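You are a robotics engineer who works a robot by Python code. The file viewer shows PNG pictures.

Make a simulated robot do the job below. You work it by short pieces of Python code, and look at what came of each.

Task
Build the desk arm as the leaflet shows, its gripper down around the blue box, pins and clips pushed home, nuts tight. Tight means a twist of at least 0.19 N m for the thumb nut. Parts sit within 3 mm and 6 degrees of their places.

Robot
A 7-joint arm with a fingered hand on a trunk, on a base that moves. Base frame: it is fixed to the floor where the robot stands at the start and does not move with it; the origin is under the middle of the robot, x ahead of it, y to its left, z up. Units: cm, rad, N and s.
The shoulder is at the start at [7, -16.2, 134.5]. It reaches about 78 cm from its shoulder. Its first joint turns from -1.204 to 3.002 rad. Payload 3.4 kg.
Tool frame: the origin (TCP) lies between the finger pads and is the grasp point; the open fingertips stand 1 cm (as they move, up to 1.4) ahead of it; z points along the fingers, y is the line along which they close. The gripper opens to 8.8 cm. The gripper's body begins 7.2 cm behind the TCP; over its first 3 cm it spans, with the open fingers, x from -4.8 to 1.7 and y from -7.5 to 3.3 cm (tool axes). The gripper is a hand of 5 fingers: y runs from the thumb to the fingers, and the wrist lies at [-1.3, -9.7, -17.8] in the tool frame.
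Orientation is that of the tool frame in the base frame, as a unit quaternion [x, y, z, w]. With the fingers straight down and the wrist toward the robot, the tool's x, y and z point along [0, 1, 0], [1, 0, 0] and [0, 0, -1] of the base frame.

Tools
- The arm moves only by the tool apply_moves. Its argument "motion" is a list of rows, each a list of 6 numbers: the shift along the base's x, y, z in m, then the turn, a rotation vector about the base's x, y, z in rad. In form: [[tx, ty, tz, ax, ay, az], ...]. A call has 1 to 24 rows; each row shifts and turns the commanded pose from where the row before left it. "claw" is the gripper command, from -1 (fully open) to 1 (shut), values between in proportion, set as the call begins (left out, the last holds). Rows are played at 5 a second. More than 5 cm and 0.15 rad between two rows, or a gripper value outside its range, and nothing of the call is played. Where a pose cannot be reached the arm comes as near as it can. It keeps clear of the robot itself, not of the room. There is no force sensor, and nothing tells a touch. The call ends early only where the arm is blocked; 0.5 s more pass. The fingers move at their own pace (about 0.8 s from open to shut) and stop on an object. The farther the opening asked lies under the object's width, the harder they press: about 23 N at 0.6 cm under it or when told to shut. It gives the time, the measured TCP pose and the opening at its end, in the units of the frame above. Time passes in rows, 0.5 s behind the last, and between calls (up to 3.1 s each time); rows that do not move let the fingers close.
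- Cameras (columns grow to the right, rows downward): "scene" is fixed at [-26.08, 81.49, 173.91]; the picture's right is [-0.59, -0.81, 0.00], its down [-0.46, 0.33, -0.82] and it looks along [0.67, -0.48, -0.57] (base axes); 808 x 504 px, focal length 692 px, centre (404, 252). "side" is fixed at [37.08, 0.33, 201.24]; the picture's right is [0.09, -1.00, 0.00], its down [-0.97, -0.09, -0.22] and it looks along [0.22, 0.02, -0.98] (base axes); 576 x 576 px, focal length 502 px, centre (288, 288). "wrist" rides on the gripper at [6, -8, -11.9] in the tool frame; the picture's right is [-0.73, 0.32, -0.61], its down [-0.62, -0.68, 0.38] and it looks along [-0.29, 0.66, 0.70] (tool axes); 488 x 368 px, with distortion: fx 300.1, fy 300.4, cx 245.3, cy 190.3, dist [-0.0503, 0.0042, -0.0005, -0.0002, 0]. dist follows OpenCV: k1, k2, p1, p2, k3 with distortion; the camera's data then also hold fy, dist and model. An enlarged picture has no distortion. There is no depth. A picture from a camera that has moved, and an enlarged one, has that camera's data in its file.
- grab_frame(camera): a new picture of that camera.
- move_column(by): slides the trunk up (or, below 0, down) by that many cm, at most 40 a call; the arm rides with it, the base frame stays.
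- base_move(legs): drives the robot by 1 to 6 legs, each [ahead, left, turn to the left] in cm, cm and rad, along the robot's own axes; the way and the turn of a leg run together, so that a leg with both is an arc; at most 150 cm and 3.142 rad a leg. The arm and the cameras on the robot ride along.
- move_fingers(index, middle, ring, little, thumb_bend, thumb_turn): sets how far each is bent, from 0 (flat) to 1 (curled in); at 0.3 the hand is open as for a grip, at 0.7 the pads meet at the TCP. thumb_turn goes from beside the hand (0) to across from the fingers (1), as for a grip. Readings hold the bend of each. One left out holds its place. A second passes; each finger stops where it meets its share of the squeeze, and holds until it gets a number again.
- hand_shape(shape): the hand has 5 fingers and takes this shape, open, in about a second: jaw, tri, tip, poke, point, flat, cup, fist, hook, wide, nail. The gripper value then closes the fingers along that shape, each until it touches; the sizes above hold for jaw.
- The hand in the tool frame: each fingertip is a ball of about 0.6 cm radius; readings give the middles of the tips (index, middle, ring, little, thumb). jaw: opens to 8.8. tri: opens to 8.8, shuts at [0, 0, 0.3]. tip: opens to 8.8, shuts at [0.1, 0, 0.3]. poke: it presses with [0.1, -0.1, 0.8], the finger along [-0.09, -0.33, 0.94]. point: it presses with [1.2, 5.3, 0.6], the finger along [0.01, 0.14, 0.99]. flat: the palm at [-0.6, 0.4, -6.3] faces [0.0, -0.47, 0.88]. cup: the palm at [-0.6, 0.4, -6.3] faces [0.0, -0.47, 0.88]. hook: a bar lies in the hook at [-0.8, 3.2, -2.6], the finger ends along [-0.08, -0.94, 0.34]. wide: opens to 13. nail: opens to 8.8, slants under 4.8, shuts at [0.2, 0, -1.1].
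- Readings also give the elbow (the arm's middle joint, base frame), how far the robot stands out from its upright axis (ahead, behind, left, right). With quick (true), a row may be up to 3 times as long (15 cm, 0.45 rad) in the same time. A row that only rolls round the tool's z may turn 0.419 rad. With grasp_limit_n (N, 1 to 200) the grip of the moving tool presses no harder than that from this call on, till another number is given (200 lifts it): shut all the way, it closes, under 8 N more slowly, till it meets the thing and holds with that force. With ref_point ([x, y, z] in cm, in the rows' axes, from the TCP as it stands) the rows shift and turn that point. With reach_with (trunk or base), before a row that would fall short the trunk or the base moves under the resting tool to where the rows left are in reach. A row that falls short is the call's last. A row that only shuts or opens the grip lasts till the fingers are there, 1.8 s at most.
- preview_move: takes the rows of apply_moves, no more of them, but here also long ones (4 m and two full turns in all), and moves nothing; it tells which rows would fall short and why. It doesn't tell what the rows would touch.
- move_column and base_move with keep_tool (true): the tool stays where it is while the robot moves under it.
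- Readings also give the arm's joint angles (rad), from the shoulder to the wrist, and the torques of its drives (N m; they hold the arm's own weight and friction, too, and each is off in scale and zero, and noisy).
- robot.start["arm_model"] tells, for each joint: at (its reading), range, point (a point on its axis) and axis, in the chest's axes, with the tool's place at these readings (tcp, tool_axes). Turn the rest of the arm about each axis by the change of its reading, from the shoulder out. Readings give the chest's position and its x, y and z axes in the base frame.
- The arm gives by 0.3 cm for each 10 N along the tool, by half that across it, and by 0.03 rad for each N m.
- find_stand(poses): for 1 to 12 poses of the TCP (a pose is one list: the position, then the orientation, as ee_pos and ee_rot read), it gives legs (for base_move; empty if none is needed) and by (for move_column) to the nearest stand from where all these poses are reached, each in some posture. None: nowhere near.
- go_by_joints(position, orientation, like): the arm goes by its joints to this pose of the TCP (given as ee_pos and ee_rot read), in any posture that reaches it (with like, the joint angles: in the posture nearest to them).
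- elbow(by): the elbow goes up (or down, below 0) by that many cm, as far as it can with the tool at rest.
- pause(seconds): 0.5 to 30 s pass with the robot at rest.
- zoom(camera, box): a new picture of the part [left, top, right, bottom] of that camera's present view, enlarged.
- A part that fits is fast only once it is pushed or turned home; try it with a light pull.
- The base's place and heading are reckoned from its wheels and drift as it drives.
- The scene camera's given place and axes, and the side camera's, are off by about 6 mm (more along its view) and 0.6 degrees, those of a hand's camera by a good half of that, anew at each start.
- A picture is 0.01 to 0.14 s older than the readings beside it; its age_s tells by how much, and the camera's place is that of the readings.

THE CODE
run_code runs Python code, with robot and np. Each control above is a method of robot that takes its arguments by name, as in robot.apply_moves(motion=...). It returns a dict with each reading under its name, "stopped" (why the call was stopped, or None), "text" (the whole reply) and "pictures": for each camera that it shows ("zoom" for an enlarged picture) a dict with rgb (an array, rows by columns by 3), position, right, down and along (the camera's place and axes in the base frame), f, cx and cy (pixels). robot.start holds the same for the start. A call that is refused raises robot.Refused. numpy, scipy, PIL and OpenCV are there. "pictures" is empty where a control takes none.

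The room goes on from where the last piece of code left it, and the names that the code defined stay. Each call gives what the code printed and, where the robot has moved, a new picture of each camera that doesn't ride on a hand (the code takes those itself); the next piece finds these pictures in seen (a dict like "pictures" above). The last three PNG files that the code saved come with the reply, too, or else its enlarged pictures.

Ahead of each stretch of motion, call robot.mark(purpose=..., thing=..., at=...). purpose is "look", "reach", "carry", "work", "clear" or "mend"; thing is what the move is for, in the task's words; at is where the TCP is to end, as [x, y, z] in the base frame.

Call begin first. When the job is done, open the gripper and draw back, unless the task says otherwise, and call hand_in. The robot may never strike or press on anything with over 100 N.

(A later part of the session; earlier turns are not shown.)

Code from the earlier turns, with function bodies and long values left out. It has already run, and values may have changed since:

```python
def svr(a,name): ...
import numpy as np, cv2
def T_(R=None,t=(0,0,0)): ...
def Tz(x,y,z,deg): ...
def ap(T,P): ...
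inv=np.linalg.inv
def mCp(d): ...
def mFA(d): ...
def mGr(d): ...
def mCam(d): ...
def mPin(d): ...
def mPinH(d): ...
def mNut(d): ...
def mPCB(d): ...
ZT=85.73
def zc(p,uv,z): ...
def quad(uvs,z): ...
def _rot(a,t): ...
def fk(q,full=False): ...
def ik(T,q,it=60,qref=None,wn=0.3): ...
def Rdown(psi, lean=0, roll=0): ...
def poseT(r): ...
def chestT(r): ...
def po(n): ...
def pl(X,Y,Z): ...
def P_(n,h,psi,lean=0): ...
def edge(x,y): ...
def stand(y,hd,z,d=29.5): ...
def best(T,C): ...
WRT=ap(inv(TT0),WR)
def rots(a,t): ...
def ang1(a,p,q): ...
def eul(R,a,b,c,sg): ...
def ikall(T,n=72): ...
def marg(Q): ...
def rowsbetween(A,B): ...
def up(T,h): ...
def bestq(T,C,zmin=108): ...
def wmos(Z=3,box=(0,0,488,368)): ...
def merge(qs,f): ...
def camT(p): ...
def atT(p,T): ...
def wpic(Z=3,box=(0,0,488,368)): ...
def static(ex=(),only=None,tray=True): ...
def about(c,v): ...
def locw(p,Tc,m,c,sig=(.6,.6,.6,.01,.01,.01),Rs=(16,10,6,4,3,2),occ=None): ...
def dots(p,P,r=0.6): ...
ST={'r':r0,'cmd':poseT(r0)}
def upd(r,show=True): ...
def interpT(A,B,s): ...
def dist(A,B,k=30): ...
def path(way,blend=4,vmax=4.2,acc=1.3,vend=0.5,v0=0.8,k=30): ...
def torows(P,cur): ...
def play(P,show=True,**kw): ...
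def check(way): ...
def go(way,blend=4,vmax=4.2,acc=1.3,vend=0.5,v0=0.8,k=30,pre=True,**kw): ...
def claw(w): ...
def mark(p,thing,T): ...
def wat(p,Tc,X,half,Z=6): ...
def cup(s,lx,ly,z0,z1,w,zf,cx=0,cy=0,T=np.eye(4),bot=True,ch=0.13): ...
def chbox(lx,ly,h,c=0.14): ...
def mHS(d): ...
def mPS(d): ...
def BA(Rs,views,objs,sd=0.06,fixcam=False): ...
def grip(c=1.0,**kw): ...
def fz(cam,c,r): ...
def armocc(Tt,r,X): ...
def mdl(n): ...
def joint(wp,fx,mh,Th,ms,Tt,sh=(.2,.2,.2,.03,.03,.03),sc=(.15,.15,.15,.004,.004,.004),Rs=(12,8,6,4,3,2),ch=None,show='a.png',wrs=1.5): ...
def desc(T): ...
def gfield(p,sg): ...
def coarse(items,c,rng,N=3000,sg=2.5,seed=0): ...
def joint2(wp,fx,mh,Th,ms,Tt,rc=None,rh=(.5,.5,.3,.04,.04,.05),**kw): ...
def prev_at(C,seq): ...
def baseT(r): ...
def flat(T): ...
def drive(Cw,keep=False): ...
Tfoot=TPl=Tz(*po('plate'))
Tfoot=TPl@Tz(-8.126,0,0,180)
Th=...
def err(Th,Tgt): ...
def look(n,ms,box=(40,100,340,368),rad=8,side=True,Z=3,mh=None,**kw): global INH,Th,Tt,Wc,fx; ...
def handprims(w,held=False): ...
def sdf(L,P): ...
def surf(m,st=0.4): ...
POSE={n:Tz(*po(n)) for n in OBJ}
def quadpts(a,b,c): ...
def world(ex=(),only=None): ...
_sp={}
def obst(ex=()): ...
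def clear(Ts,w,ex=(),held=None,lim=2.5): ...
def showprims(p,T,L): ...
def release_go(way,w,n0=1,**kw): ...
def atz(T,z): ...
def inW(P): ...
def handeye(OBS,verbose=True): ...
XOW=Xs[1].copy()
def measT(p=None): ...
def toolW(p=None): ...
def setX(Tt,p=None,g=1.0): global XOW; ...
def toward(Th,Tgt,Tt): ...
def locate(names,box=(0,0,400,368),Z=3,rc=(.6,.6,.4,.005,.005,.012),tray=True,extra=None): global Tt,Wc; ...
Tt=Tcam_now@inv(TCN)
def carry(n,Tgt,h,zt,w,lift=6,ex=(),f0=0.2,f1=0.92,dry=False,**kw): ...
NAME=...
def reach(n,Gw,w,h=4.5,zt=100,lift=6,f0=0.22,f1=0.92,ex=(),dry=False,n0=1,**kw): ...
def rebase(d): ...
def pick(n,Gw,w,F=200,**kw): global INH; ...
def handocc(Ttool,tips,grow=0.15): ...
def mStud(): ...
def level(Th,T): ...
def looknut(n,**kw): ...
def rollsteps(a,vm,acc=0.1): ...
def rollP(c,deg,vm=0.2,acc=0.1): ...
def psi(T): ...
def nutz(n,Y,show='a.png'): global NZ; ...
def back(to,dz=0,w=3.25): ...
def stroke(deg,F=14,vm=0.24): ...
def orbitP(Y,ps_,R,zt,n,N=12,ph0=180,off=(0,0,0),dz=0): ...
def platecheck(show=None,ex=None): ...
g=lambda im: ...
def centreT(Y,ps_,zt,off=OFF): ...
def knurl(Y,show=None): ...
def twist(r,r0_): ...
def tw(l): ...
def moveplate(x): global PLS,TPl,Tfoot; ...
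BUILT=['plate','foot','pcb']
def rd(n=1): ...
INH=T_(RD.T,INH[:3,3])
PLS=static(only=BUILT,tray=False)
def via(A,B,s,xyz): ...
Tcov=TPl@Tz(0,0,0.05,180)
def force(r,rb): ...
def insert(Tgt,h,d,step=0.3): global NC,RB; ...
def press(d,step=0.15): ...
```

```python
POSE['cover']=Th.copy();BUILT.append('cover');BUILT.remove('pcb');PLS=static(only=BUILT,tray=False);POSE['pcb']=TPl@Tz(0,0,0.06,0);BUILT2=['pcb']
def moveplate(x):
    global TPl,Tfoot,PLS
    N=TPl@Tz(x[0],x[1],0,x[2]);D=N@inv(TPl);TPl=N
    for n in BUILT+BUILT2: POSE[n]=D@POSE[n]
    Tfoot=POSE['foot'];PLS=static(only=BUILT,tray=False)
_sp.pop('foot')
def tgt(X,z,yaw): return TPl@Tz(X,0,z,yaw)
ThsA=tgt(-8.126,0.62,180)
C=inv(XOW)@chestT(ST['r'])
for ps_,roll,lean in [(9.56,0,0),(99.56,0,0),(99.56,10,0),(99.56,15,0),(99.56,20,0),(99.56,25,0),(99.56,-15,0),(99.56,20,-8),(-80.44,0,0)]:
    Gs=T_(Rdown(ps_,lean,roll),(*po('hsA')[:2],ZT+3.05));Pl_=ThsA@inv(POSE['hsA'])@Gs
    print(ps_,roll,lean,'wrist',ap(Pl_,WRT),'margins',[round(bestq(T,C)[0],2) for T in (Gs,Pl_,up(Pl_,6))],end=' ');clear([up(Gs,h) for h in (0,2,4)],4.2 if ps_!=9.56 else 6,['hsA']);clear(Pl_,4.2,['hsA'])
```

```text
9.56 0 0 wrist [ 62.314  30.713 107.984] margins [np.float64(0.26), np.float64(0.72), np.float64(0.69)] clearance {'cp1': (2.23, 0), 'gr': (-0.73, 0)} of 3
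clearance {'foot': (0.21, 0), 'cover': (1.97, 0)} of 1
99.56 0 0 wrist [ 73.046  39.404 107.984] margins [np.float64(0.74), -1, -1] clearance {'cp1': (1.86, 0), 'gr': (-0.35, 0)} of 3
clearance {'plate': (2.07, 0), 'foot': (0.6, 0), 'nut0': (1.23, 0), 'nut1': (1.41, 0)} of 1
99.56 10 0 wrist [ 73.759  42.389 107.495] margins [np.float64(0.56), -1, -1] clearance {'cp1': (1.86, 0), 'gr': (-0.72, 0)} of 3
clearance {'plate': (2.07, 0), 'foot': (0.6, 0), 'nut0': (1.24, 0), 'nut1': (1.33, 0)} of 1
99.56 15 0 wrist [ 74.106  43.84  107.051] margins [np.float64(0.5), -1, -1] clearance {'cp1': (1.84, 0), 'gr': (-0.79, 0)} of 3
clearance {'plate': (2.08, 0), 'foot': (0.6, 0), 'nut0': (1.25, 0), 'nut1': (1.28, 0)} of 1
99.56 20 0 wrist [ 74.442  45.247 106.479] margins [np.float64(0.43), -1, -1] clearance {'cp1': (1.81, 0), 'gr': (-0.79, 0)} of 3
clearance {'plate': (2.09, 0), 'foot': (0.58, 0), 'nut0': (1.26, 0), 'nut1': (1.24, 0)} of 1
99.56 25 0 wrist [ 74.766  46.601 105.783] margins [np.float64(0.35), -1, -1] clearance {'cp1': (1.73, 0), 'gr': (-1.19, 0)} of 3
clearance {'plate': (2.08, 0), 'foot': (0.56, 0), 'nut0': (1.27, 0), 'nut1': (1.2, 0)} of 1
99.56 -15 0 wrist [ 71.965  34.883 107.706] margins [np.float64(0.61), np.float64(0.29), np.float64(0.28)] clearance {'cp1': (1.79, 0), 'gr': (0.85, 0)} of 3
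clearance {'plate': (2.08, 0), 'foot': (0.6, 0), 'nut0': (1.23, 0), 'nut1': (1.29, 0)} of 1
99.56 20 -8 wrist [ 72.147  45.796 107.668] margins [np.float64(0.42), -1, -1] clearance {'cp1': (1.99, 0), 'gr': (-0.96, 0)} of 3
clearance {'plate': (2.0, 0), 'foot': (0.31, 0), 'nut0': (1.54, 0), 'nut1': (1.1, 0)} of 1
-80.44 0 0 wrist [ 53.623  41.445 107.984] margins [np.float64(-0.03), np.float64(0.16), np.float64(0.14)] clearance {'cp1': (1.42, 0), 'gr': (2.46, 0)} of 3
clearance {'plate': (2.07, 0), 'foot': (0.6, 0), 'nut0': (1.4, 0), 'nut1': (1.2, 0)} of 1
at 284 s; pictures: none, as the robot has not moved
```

```python
from PIL import Image
s=robot.grab_frame(camera='scene')['pictures']['scene'];Image.fromarray(s['rgb']).save('a.png')
s=robot.grab_frame(camera='side')['pictures']['side'];Image.fromarray(s['rgb']).save('b.png')
s=robot.grab_frame(camera='wrist')['pictures']['wrist'];Image.fromarray(s['rgb']).save('c.png')
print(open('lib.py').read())
```

```text
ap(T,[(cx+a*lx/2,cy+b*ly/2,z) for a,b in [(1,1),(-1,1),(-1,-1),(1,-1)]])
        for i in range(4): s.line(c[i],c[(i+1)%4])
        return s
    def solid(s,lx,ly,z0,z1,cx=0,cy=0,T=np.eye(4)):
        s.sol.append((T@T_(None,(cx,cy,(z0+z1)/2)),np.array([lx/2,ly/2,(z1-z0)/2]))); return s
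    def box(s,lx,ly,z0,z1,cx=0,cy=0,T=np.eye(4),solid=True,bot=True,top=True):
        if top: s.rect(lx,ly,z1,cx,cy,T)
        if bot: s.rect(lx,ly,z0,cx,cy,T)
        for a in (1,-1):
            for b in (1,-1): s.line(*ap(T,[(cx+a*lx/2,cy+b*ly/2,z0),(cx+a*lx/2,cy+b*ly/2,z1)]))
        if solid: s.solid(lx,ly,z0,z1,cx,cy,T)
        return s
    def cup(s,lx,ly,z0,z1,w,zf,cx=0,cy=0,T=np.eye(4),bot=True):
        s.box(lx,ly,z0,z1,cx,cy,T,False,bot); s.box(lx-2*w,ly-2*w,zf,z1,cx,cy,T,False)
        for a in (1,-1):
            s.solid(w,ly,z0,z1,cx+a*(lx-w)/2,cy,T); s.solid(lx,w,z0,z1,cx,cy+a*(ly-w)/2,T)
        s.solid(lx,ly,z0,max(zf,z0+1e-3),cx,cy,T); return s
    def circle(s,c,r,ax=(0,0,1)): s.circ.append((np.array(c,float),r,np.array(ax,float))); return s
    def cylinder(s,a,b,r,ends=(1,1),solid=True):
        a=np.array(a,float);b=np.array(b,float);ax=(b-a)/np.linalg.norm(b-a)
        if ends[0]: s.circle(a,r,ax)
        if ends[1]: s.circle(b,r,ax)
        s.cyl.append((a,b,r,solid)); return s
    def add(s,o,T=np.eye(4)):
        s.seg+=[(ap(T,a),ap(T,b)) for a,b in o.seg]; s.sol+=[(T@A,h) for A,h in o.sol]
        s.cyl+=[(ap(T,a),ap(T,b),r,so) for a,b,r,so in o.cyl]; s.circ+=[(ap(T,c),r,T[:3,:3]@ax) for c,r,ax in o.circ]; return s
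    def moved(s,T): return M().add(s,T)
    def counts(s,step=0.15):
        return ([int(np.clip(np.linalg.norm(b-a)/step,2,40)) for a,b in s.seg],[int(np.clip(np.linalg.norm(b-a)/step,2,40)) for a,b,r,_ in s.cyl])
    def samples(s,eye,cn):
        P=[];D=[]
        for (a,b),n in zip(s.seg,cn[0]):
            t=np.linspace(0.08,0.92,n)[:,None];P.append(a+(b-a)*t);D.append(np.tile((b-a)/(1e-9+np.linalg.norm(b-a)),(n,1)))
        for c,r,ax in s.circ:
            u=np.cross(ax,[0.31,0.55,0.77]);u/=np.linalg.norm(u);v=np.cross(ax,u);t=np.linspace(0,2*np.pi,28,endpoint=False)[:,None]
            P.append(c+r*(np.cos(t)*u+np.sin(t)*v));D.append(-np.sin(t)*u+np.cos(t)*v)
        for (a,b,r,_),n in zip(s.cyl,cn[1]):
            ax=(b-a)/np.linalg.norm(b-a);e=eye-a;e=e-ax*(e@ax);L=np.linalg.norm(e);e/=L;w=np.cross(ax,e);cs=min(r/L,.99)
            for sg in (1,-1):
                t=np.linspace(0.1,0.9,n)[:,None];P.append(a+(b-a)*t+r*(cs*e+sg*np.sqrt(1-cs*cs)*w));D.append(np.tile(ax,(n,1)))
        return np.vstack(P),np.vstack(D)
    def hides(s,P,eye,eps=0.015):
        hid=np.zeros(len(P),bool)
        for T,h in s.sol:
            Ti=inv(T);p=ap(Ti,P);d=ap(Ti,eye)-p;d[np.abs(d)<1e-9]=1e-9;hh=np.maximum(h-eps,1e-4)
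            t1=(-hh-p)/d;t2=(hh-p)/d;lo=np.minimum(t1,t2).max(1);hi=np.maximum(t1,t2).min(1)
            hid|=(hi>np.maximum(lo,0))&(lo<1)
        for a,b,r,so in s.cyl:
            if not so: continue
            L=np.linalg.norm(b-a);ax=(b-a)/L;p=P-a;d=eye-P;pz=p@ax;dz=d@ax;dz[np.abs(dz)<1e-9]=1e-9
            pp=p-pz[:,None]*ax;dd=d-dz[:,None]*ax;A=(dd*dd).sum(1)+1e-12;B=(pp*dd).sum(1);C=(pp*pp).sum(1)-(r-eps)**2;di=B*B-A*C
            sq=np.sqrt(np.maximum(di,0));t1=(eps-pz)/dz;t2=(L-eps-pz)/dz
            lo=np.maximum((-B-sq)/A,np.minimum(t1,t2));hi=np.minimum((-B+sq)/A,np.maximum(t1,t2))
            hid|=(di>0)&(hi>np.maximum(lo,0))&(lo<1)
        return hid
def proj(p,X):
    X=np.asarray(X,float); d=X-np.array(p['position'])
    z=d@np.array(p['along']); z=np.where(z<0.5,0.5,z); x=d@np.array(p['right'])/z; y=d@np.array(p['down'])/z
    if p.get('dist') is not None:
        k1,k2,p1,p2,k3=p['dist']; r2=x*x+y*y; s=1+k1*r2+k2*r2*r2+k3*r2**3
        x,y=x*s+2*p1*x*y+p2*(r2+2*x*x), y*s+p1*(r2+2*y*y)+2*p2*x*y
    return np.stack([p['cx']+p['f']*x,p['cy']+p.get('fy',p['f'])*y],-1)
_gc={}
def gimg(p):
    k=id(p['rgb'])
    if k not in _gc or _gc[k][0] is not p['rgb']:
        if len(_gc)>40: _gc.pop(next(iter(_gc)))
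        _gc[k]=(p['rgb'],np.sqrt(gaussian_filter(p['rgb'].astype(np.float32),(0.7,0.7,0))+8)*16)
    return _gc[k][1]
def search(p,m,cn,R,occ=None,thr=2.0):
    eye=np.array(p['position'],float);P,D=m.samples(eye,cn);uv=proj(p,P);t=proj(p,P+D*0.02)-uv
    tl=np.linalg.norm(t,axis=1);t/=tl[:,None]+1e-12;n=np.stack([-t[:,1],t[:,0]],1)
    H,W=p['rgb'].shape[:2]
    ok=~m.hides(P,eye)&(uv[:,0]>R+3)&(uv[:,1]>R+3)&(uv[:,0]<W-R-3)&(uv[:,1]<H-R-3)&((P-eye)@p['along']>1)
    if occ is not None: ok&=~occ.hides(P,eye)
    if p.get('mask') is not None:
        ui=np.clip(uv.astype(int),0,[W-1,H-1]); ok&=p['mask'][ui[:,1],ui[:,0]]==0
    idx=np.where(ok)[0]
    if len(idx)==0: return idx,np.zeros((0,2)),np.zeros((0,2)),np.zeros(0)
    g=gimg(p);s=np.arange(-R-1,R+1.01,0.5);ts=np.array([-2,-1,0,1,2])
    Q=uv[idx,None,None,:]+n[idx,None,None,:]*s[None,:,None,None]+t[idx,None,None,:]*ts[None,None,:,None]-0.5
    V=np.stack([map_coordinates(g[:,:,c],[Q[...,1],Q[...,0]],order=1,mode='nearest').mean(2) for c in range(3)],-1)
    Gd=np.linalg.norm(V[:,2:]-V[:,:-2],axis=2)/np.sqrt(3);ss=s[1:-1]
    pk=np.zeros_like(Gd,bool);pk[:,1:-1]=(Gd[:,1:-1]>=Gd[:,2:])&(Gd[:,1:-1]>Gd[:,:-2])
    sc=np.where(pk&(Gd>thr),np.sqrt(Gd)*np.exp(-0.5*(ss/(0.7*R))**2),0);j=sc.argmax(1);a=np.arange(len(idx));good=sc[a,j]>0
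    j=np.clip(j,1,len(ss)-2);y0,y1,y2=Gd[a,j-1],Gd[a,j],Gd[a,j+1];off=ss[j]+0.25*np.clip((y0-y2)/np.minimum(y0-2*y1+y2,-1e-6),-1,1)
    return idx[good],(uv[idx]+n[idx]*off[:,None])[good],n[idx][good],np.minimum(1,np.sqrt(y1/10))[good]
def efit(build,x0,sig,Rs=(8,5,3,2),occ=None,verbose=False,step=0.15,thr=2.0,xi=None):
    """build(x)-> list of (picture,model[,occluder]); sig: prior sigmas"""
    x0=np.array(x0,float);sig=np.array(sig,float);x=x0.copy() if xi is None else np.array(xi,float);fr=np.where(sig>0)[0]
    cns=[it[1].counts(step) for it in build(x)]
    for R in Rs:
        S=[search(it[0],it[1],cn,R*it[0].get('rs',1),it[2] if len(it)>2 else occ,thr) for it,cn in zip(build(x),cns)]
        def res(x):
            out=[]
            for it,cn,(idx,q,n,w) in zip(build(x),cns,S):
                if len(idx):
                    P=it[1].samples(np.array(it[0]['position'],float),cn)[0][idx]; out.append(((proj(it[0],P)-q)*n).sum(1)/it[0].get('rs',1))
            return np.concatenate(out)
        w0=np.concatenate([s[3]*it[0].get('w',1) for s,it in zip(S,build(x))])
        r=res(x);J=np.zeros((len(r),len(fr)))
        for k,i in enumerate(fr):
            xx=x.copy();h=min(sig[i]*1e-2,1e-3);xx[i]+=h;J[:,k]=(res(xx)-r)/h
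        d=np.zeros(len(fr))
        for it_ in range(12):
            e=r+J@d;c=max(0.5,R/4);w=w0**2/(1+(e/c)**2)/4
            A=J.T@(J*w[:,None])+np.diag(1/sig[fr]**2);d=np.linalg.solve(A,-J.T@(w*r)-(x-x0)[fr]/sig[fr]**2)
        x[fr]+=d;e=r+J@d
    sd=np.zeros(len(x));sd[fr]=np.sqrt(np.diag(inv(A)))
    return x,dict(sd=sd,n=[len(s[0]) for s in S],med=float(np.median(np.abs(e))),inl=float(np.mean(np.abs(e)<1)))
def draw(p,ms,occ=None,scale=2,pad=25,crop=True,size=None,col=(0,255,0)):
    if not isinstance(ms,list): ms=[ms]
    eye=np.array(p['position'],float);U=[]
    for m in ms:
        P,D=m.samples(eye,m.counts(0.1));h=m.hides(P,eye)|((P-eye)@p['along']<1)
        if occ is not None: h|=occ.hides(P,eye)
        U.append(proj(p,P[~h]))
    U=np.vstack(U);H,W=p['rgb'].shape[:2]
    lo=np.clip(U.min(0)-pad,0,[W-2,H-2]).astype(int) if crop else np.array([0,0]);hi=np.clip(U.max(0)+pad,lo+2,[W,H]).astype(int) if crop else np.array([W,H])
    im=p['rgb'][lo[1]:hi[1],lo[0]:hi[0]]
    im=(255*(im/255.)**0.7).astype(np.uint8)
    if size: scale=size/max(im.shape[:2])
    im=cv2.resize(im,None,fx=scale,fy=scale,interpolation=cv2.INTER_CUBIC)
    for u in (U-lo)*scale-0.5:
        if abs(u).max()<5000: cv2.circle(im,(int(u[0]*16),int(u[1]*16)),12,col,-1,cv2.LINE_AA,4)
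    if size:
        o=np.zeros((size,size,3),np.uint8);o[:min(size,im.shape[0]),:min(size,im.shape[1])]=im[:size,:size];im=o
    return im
at 284 s; pictures: a.png, b.png, c.png
```

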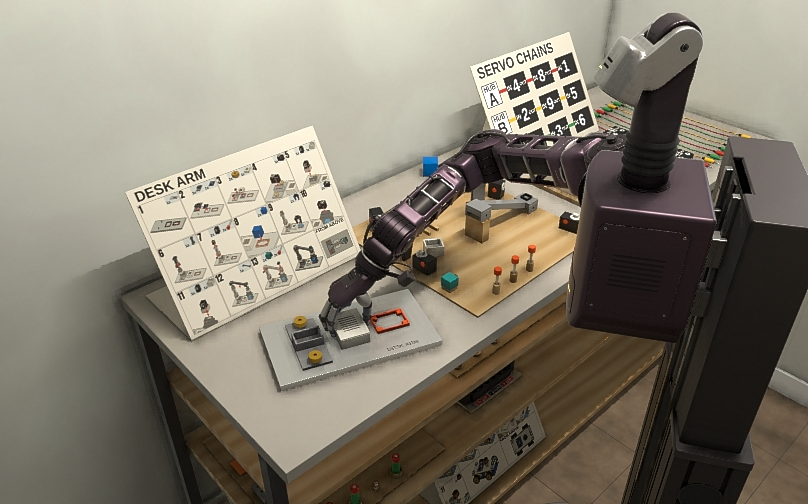

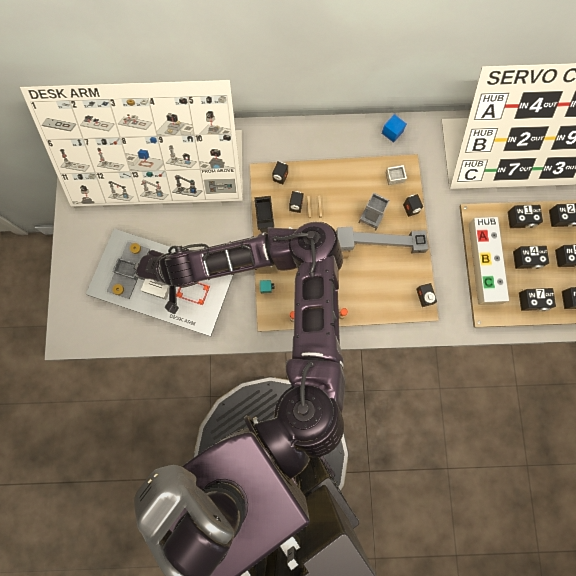

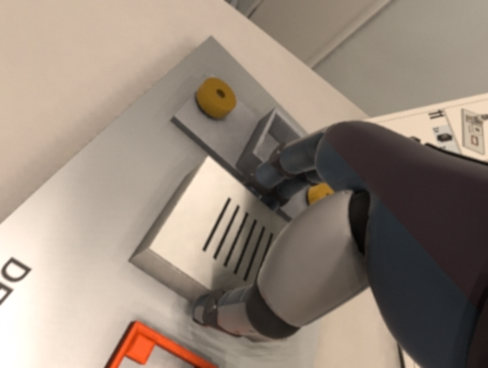

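```python
z=robot.zoom(camera='side',box=[20,95,140,215])['pictures']['zoom'];Image.fromarray(z['rgb']).resize((1150,1150),Image.LANCZOS).save('a.png')
z=robot.zoom(camera='side',box=[125,95,245,215])['pictures']['zoom'];Image.fromarray(z['rgb']).resize((1150,1150),Image.LANCZOS).save('b.png')
z=robot.zoom(camera='scene',box=[235,160,375,300])['pictures']['zoom'];im=Image.fromarray(z['rgb']);im.resize((im.size[0]*3//2,im.size[1]*3//2),Image.LANCZOS).save('c.png')
print(z['rgb'].shape)
print(NAME)
print(desc(ThsA),desc(POSE['hsA']),desc(TPl),desc(XOW))
```

```text
(504, 808, 3)
{'foot': 'foot bracket', 'pcb': 'circuit board', 'nut0': 'thumb nut', 'nut1': 'thumb nut', 'cover': 'cover', 'hsA': 'base servo', 'hsB': 'gripper servo', 'cp1': 'coupler', 'cp2': 'coupler', 'ps1': 'pivot servo', 'ps2': 'pivot servo', 'ps3': 'pivot servo', 'col': 'upper arm', 'fa': 'forearm', 'gr': 'gripper', 'box': 'blue box', 'cam': 'camera', 'pin0': 'pin', 'pin1': 'pin', 'pin2': 'pin'}
[63.334 40.424 87.144  0.     0.    76.554] [70.448  7.937 85.729  0.     0.     9.558] [  61.445   32.521   86.524    0.       0.    -103.446] [-0.066  0.474 -0.19   0.049 -0.024 -0.607]
at 284 s; pictures: a.png, b.png, c.png
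```

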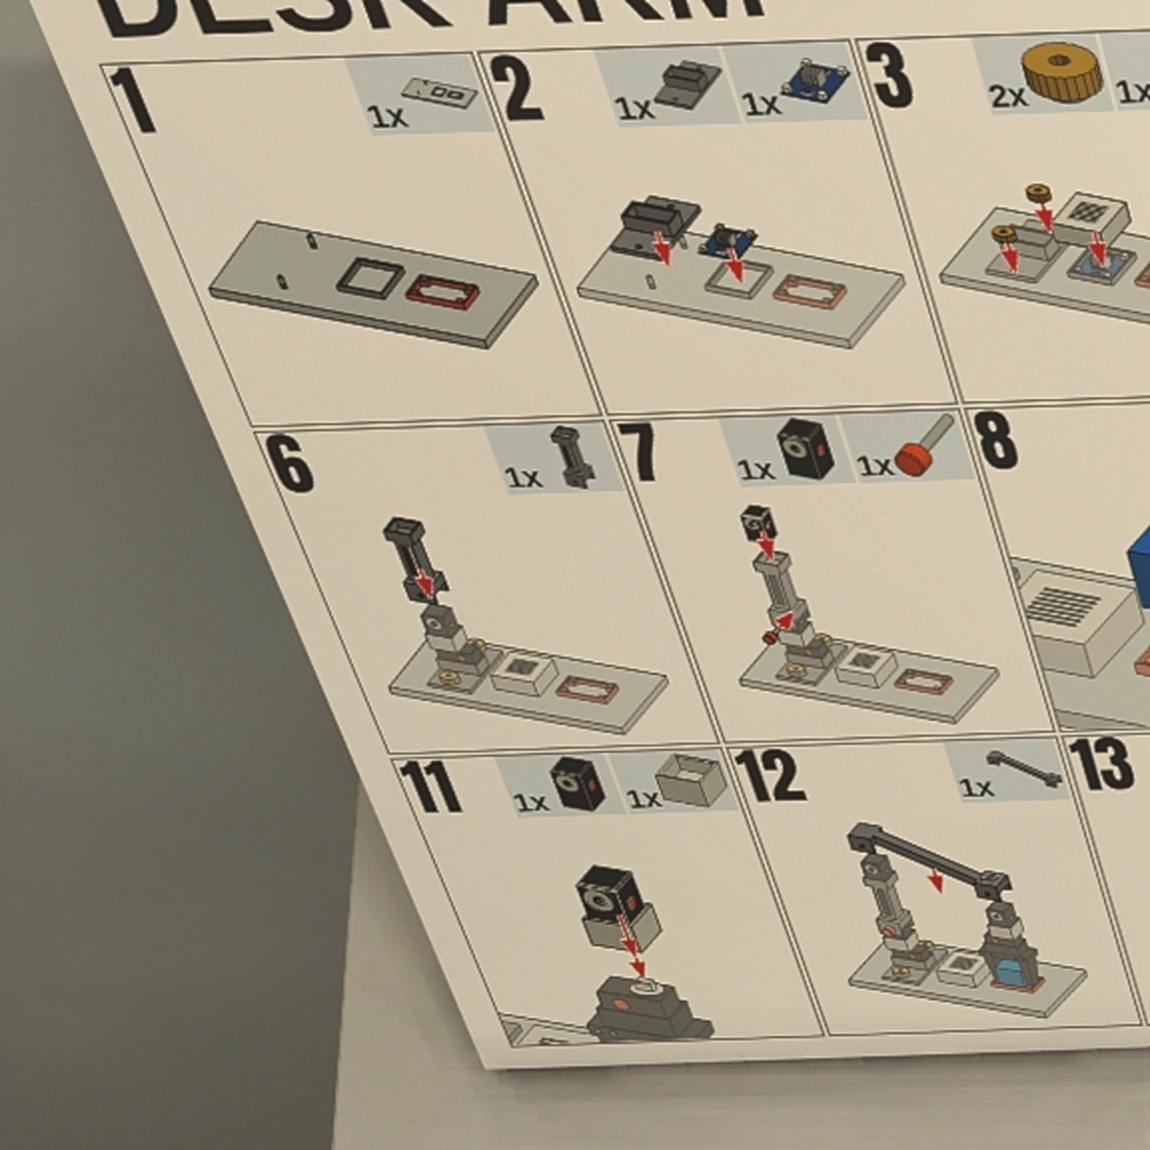

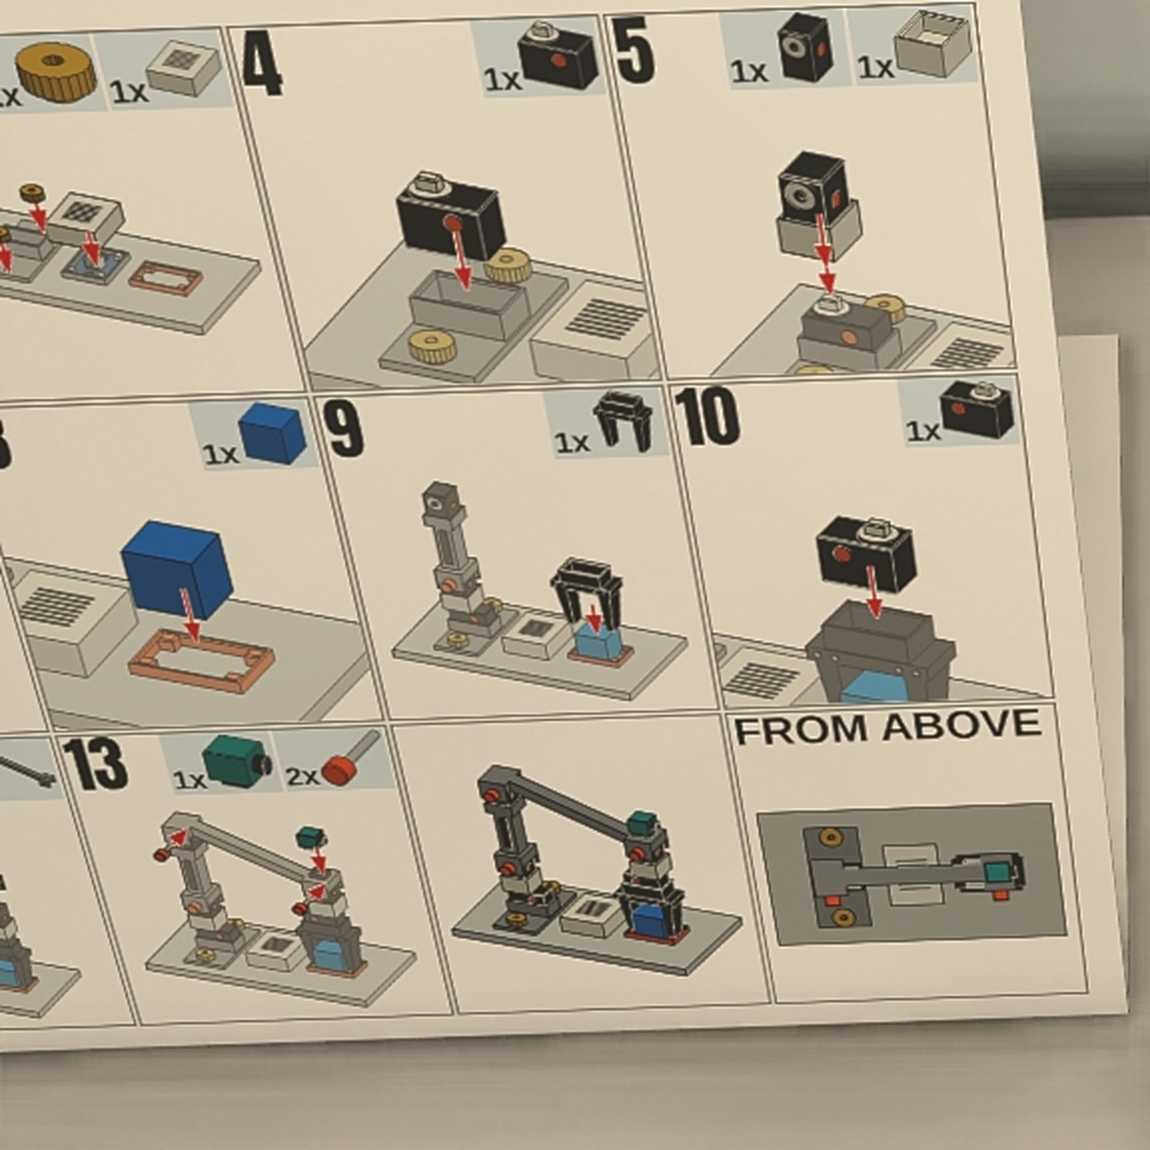

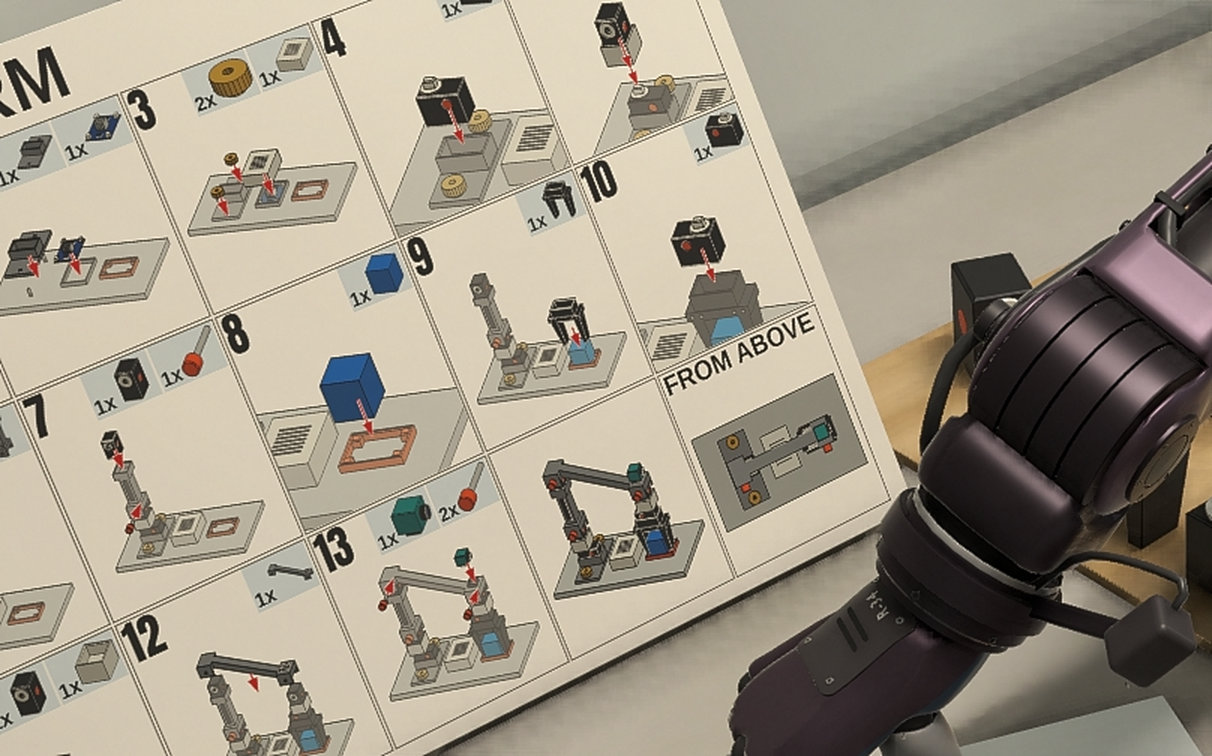

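```python
C=inv(XOW)@chestT(ST['r'])
for roll in (-12,-15,-18,-21):
  for dx in (-0.3,0,0.3):
    Gs=T_(Rdown(99.56,0,roll),ap(POSE['hsA'],[dx,0,3.05]))
    print('roll',roll,'dx',dx,'z axis',Gs[:3,2].round(2),'x',Gs[:3,0].round(2))
    clear([up(Gs,h) for h in np.arange(0,9,.5)],4.2,['hsA'])
    Ps=ThsA@inv(POSE['hsA'])@Gs
    clear([up(Ps,h) for h in np.arange(0,5,.5)],4.2,['hsA'])
    print(bestq(Gs,C)[:2],bestq(Ps,C)[:2])
print([ (np.round(a,2)) for a in handprims(4.2)[0]] if False else '')
print(ST['r']['fingertips'],ST['r']['bend'])
```

```text
roll -12 dx -0.3 z axis [ 0.21  0.03 -0.98] x [-0.96 -0.16 -0.21]
clearance {'cp1': (2.04, 0), 'gr': (0.87, 0)} of 18
clearance {'plate': (2.08, 0), 'foot': (0.6, 0), 'nut0': (1.25, 0), 'nut1': (1.35, 0)} of 10
(np.float64(0.6292674991744154), array([ 0.647,  1.433, -1.109,  1.884,  1.668, -0.551, -0.886])) (np.float64(0.22731008142772735), array([ 1.519,  0.14 , -2.279,  0.672, -0.266,  1.186,  0.954]))
roll -12 dx 0 z axis [ 0.21  0.03 -0.98] x [-0.96 -0.16 -0.21]
clearance {'cp1': (1.8, 0), 'gr': (0.58, 0)} of 18
clearance {'plate': (2.07, 0), 'foot': (0.6, 0), 'nut0': (1.22, 0), 'nut1': (1.31, 0)} of 10
(np.float64(0.6421970313000382), array([ 0.681,  1.429, -1.14 ,  1.871,  1.682, -0.553, -0.9  ])) (np.float64(0.20786269266556578), array([ 1.509,  0.123, -2.28 ,  0.633, -0.259,  1.206,  0.95 ]))
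roll -12 dx 0.3 z axis [ 0.21  0.03 -0.98] x [-0.96 -0.16 -0.21]
clearance {'cp1': (1.55, 0), 'gr': (0.3, 0)} of 18
clearance {'plate': (2.09, 0), 'foot': (0.61, 0), 'nut0': (1.23, 0), 'nut1': (1.27, 0)} of 10
(np.float64(0.6552209243940086), array([ 0.713,  1.425, -1.169,  1.858,  1.697, -0.555, -0.913])) (np.float64(0.19193067827794552), array([ 1.515,  0.089, -2.368,  0.59 , -0.16 ,  1.222,  0.917]))
roll -15 dx -0.3 z axis [ 0.26  0.04 -0.97] x [-0.95 -0.16 -0.26]
clearance {'cp1': (2.03, 0), 'gr': (1.13, 0)} of 18
clearance {'plate': (2.08, 0), 'foot': (0.6, 0), 'nut0': (1.25, 0), 'nut1': (1.33, 0)} of 10
(np.float64(0.5930797149715612), array([ 0.521,  1.441, -0.993,  1.92 ,  1.565, -0.513, -0.83 ])) (np.float64(0.30068231150782454), array([ 1.515,  0.204, -2.187,  0.771, -0.355,  1.113,  0.959]))
roll -15 dx 0 z axis [ 0.26  0.04 -0.97] x [-0.95 -0.16 -0.26]
clearance {'cp1': (1.79, 0), 'gr': (0.85, 0)} of 18
clearance {'plate': (2.08, 0), 'foot': (0.6, 0), 'nut0': (1.23, 0), 'nut1': (1.29, 0)} of 10
(np.float64(0.605725534902054), array([ 0.56 ,  1.437, -1.029,  1.908,  1.581, -0.515, -0.844])) (np.float64(0.2918229986413343), array([ 1.532,  0.171, -2.274,  0.739, -0.253,  1.118,  0.918]))
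roll -15 dx 0.3 z axis [ 0.26  0.04 -0.97] x [-0.95 -0.16 -0.26]
clearance {'cp1': (1.54, 0), 'gr': (0.56, 0)} of 18
clearance {'plate': (2.1, 0), 'foot': (0.61, 0), 'nut0': (1.23, 0), 'nut1': (1.25, 0)} of 10
(np.float64(0.6184599907557156), array([ 0.597,  1.434, -1.063,  1.895,  1.597, -0.516, -0.859])) (np.float64(0.27903554496438554), array([ 1.523,  0.156, -2.275,  0.705, -0.247,  1.135,  0.915]))
roll -18 dx -0.3 z axis [ 0.3   0.05 -0.95] x [-0.94 -0.16 -0.31]
clearance {'cp1': (2.02, 0), 'gr': (1.4, 0)} of 18
clearance {'plate': (2.09, 0), 'foot': (0.59, 0), 'nut0': (1.26, 0), 'nut1': (1.3, 0)} of 10
(np.float64(0.5591059094842501), array([ 0.382,  1.445, -0.865,  1.954,  1.451, -0.479, -0.764])) (np.float64(0.3745652867797227), array([ 1.527,  0.246, -2.182,  0.852, -0.348,  1.039,  0.925]))
roll -18 dx 0 z axis [ 0.3   0.05 -0.95] x [-0.94 -0.16 -0.31]
clearance {'cp1': (1.77, 0), 'gr': (1.11, 0)} of 18
clearance {'plate': (2.08, 0), 'foot': (0.59, 0), 'nut0': (1.23, 0), 'nut1': (1.27, 0)} of 10
(np.float64(0.5714788561816746), array([ 0.425,  1.442, -0.905,  1.942,  1.468, -0.48 , -0.779])) (np.float64(0.361715467162933), array([ 1.521,  0.232, -2.182,  0.824, -0.342,  1.052,  0.921]))
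roll -18 dx 0.3 z axis [ 0.3   0.05 -0.95] x [-0.94 -0.16 -0.31]
clearance {'cp1': (1.52, 0), 'gr': (0.83, 0)} of 18
clearance {'plate': (2.09, 0), 'foot': (0.59, 0), 'nut0': (1.24, 0), 'nut1': (1.22, 0)} of 10
(np.float64(0.5839383809105991), array([ 0.466,  1.439, -0.943,  1.929,  1.485, -0.481, -0.795])) (np.float64(0.3481727463485975), array([ 1.515,  0.218, -2.182,  0.796, -0.337,  1.066,  0.917]))
roll -21 dx -0.3 z axis [ 0.35  0.06 -0.93] x [-0.92 -0.16 -0.36]
clearance {'cp1': (2.0, 0), 'gr': (1.67, 0)} of 18
clearance {'plate': (2.09, 0), 'foot': (0.58, 0), 'nut0': (1.26, 0), 'nut1': (1.28, 0)} of 10
(np.float64(0.5274397735613909), array([ 0.24 ,  1.444, -0.735,  1.986,  1.325, -0.45 , -0.688])) (np.float64(0.4261492671502922), array([ 1.503,  0.302, -2.089,  0.921, -0.44 ,  0.988,  0.932]))
roll -21 dx 0 z axis [ 0.35  0.06 -0.93] x [-0.92 -0.16 -0.36]
clearance {'cp1': (1.76, 0), 'gr': (1.39, 0)} of 18
clearance {'plate': (2.08, 0), 'foot': (0.57, 0), 'nut0': (1.23, 0), 'nut1': (1.25, 0)} of 10
(np.float64(0.539550248081212), array([ 0.284,  1.443, -0.777,  1.974,  1.343, -0.449, -0.705])) (np.float64(0.4153632921135979), array([ 1.499,  0.289, -2.089,  0.897, -0.434,  0.998,  0.928]))
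roll -21 dx 0.3 z axis [ 0.35  0.06 -0.93] x [-0.92 -0.16 -0.36]
clearance {'cp1': (1.51, 0), 'gr': (1.11, 0)} of 18
clearance {'plate': (2.07, 0), 'foot': (0.58, 0), 'nut0': (1.24, 0), 'nut1': (1.2, 0)} of 10
(np.float64(0.5517417499370321), array([ 0.328,  1.441, -0.817,  1.962,  1.361, -0.449, -0.721])) (np.float64(0.40408349404404964), array([ 1.495,  0.275, -2.089,  0.871, -0.428,  1.01 ,  0.923]))

[[0.67, 3.16, 0.32], [-0.73, 3.15, 0.32], [-2.18, -0.39, -5.51], [-3.08, -0.6, -5.87], [-0.06, -3.08, 0.41]] [0.47, 0.47, 1.0, 1.0, 0.55, 1.0]
at 284 s; pictures: none, as the robot has not moved
```

```python
Gs=T_(Rdown(99.56,0,-18),ap(POSE['hsA'],[-0.1,0,3.0]))
print(desc(inv(XOW)@ST['cmd']))
reach('hsA',Gs,6.6,h=4.0,zt=97,lift=5,ex=[],dry=True)
```

```text
[  61.241   32.444   88.787 -179.826    0.471  166.05 ]
clearance {'plate': (1.51, 0), 'foot': (1.15, 0), 'cover': (0.39, 0), 'pcb': (2.44, 0)} of 11
preview: every row is in reach
at 284 s; pictures: scene, side
```

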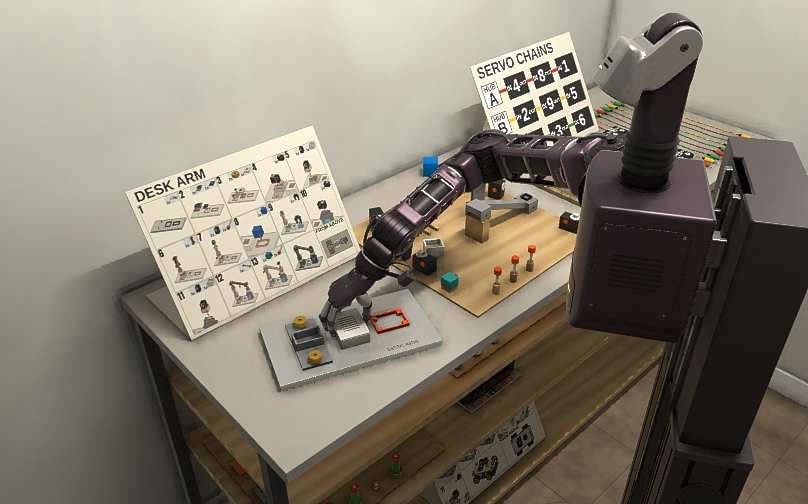

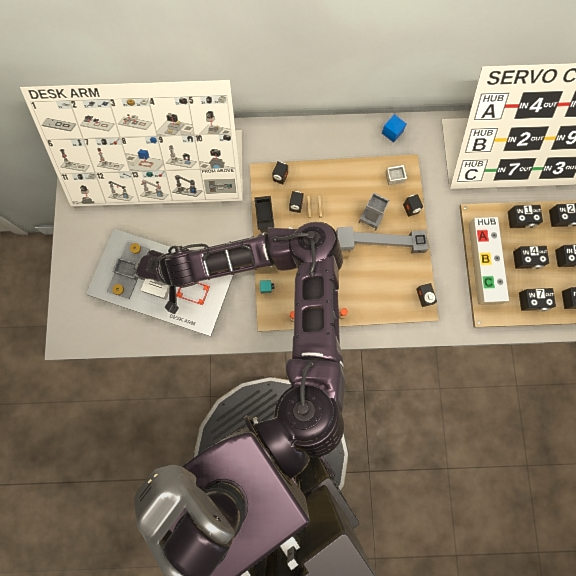

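```python
reach('hsA',Gs,6.6,h=4.0,zt=97,lift=5,n0=2)
locate(['hsA','gr','cp1','cam'])
```

```text
clearance {'plate': (1.51, 0), 'foot': (1.15, 0), 'cover': (0.39, 0), 'pcb': (2.44, 0)} of 11
preview: every row is in reach
t 288.0 stop None pos [70.3, 7.52, 92.2] w 6.6 q [1.269, 1.518, -1.695, 2.018, 1.522, -0.494, -0.726] elb [56.48, -24.55, 119.63]
  rows 13 meas-cmd [-0.023 -0.05  -0.375] [ 0.003 -0.002  0.002]
fit cam [-0.023  0.022 -0.02  -0.001 -0.005 -0.003] part [0. 0. 0. 0. 0. 0.] n [878] med 0.41 inl 0.79 sd [0. 0. 0. 0. 0. 0.]
tool [  70.242    7.799   92.404  179.665   18.338 -170.573] resid [-0.107 -0.026 -0.029  0.165 -0.212 -0.152]
at 288 s; pictures: scene, side, a.png
```

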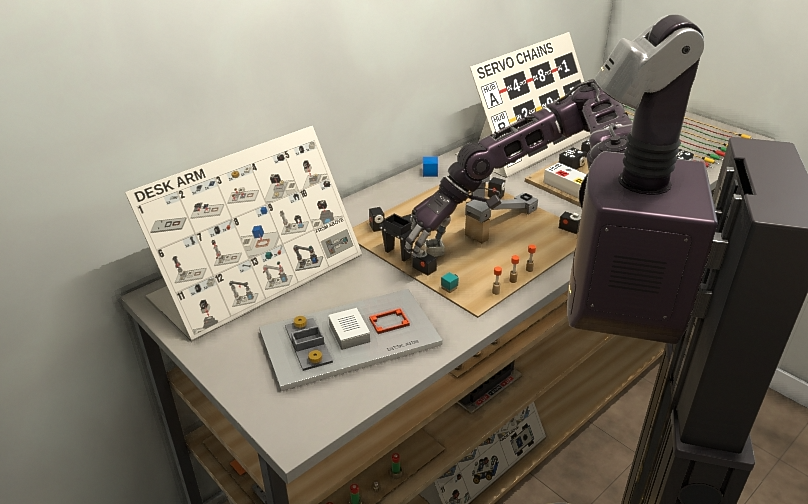

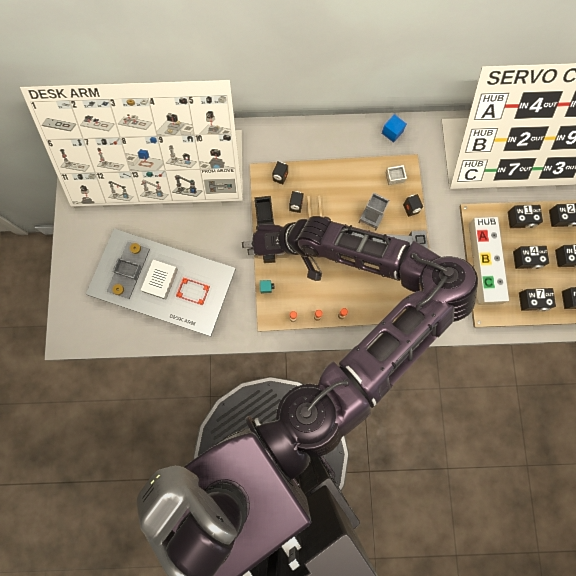

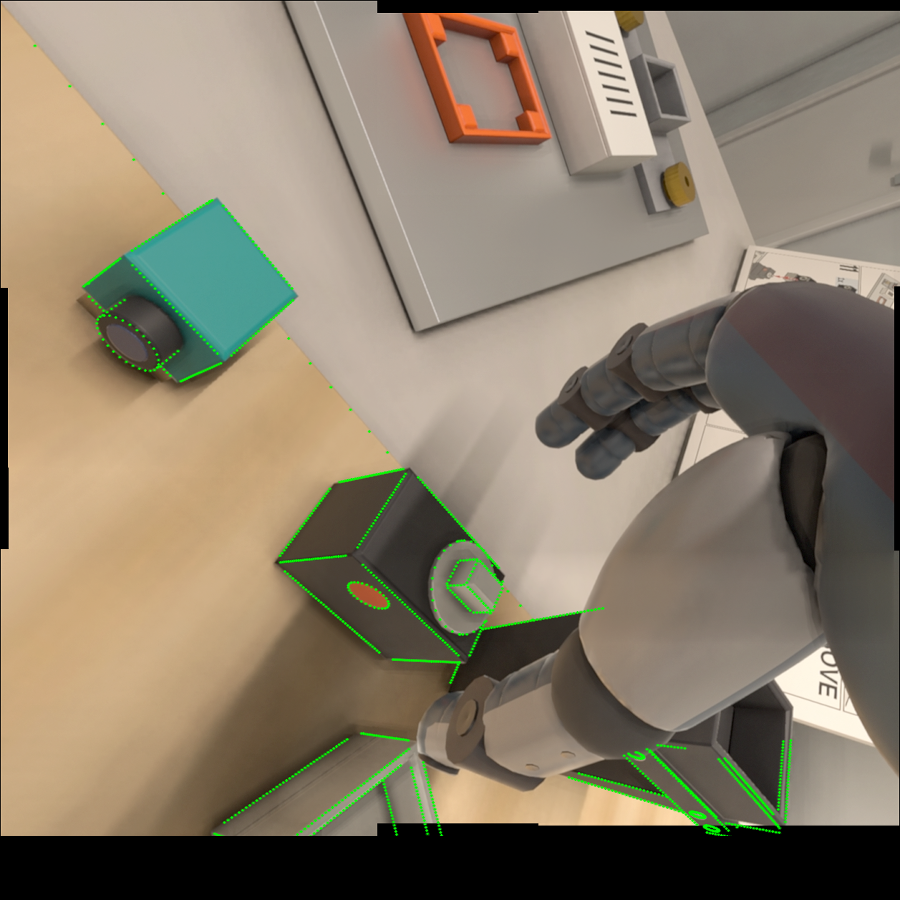

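```python
pick('hsA',Gs,4.4)
print(desc(toolW()),desc(Gs))
carry('hsA',ThsA,3.2,96,2.8,lift=5,dry=True)
svr(wpic(2,(0,0,400,368))['rgb'],'a.png')
```

```text
preview: every row is in reach
t 289.3 stop None pos [70.32, 7.61, 88.87] w 4.0 q [1.201, 1.463, -1.73, 1.95, 1.496, -0.405, -0.737] elb [57.52, -23.21, 118.64]
  rows 4 meas-cmd [-0.112 -0.084 -0.03 ] [0.004 0.001 0.001]
t 291.3 stop None pos [70.42, 7.62, 88.76] w 2.11 q [1.199, 1.457, -1.73, 1.948, 1.492, -0.405, -0.733] elb [57.68, -23.18, 118.65]
  tips [[0.7, 1.6, 0.38], [-0.68, 1.68, 0.27], [-2.13, -0.54, -5.18], [-3.02, -0.63, -5.78], [-0.02, -1.82, 0.16]]
[  70.444    7.968   88.914 -179.94    17.625 -170.322] [  70.349    7.921   88.729  180.      18.    -170.44 ]
clearance {'cp1': (2.1, 0), 'gr': (1.66, 2), 'foot': (1.47, 11)} of 12
preview: every row is in reach
at 291 s; pictures: scene, side, a.png
```

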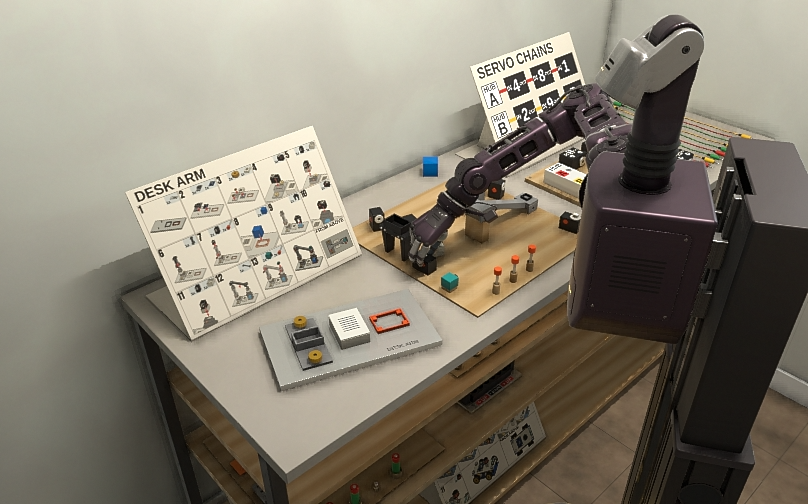

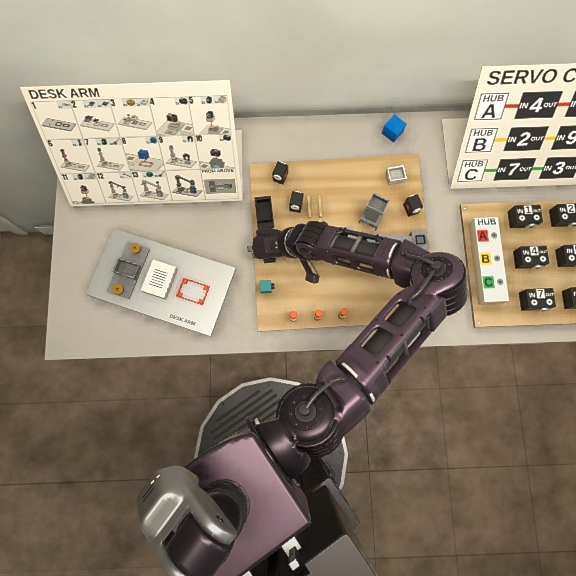

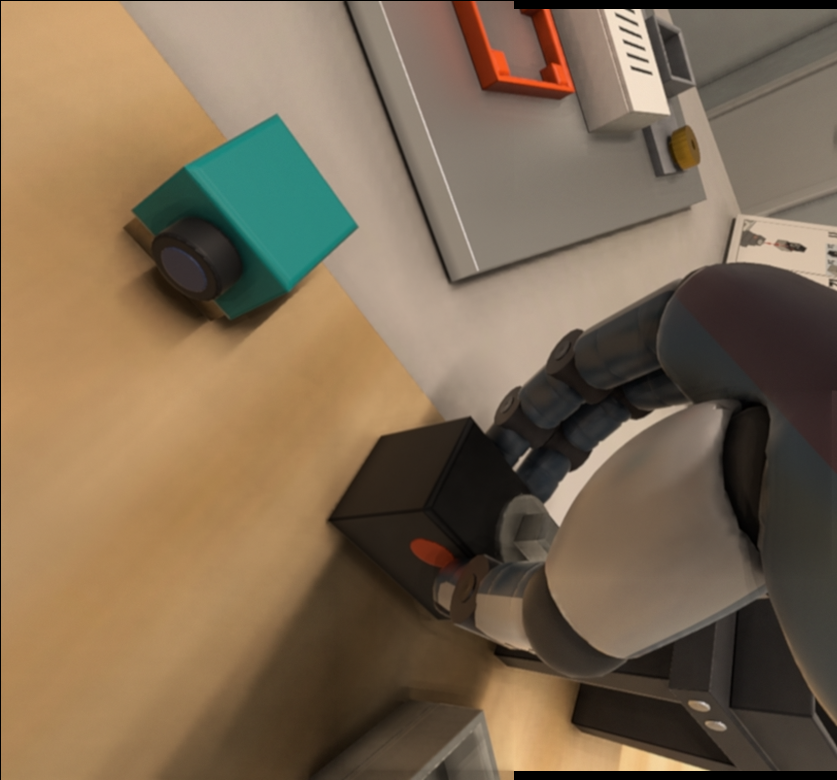

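```python
look('hsA',static(only=['gr','cp1','cam']),box=(0,0,400,368))
print(desc(Th),desc(POSE['hsA']))
print([ (np.round(T[:3,3],2),np.round(2*h,2)) for T,h in mdl('hsA').sol])
print([ (np.round(T[:3,3],2),np.round(2*h,2)) for T,h in mdl('cover').sol])
print(ap(inv(INH),np.array(ST['r']['fingertips'])))
print(ST['r']['bend'])
```

```text
fit cam [-0.005 -0.007  0.005 -0.003 -0.    -0.001] part [ 0.038  0.036  0.011  0.008 -0.011  0.007] n [524, 174, 156, 84] med 0.37 inl 0.78 sd [0.011 0.013 0.012 0.004 0.003 0.004]
in hand [   0.92    -0.074    3.053 -179.8    -17.536  178.545] was [   0.832   -0.       2.884  179.999  -18.    -179.998]
tool-XOW residual [-0.033  0.003 -0.062]
[70.489  7.945 85.683 -0.528 -0.163 10.953] [70.448  7.937 85.729  0.     0.     9.558]
[(array([0.  , 0.  , 1.72]), array([4.6 , 2.79, 3.17])), (array([0.  , 0.  , 1.72]), array([4.32, 2.51, 3.45])), (array([0.9 , 0.  , 3.93]), array([1.2 , 0.79, 0.7 ]))]
[(array([0.  , 0.  , 1.22]), array([5.69, 7.7 , 2.43]))]
[[-0.555  1.677  2.622]
 [ 0.729  1.724  3.143]
 [ 0.416 -0.513  8.767]
 [ 1.081 -0.622  9.607]
 [-0.018 -1.759  3.034]]
[0.61, 0.61, 1.0, 1.0, 0.58, 1.0]
at 291 s; pictures: a.png
```

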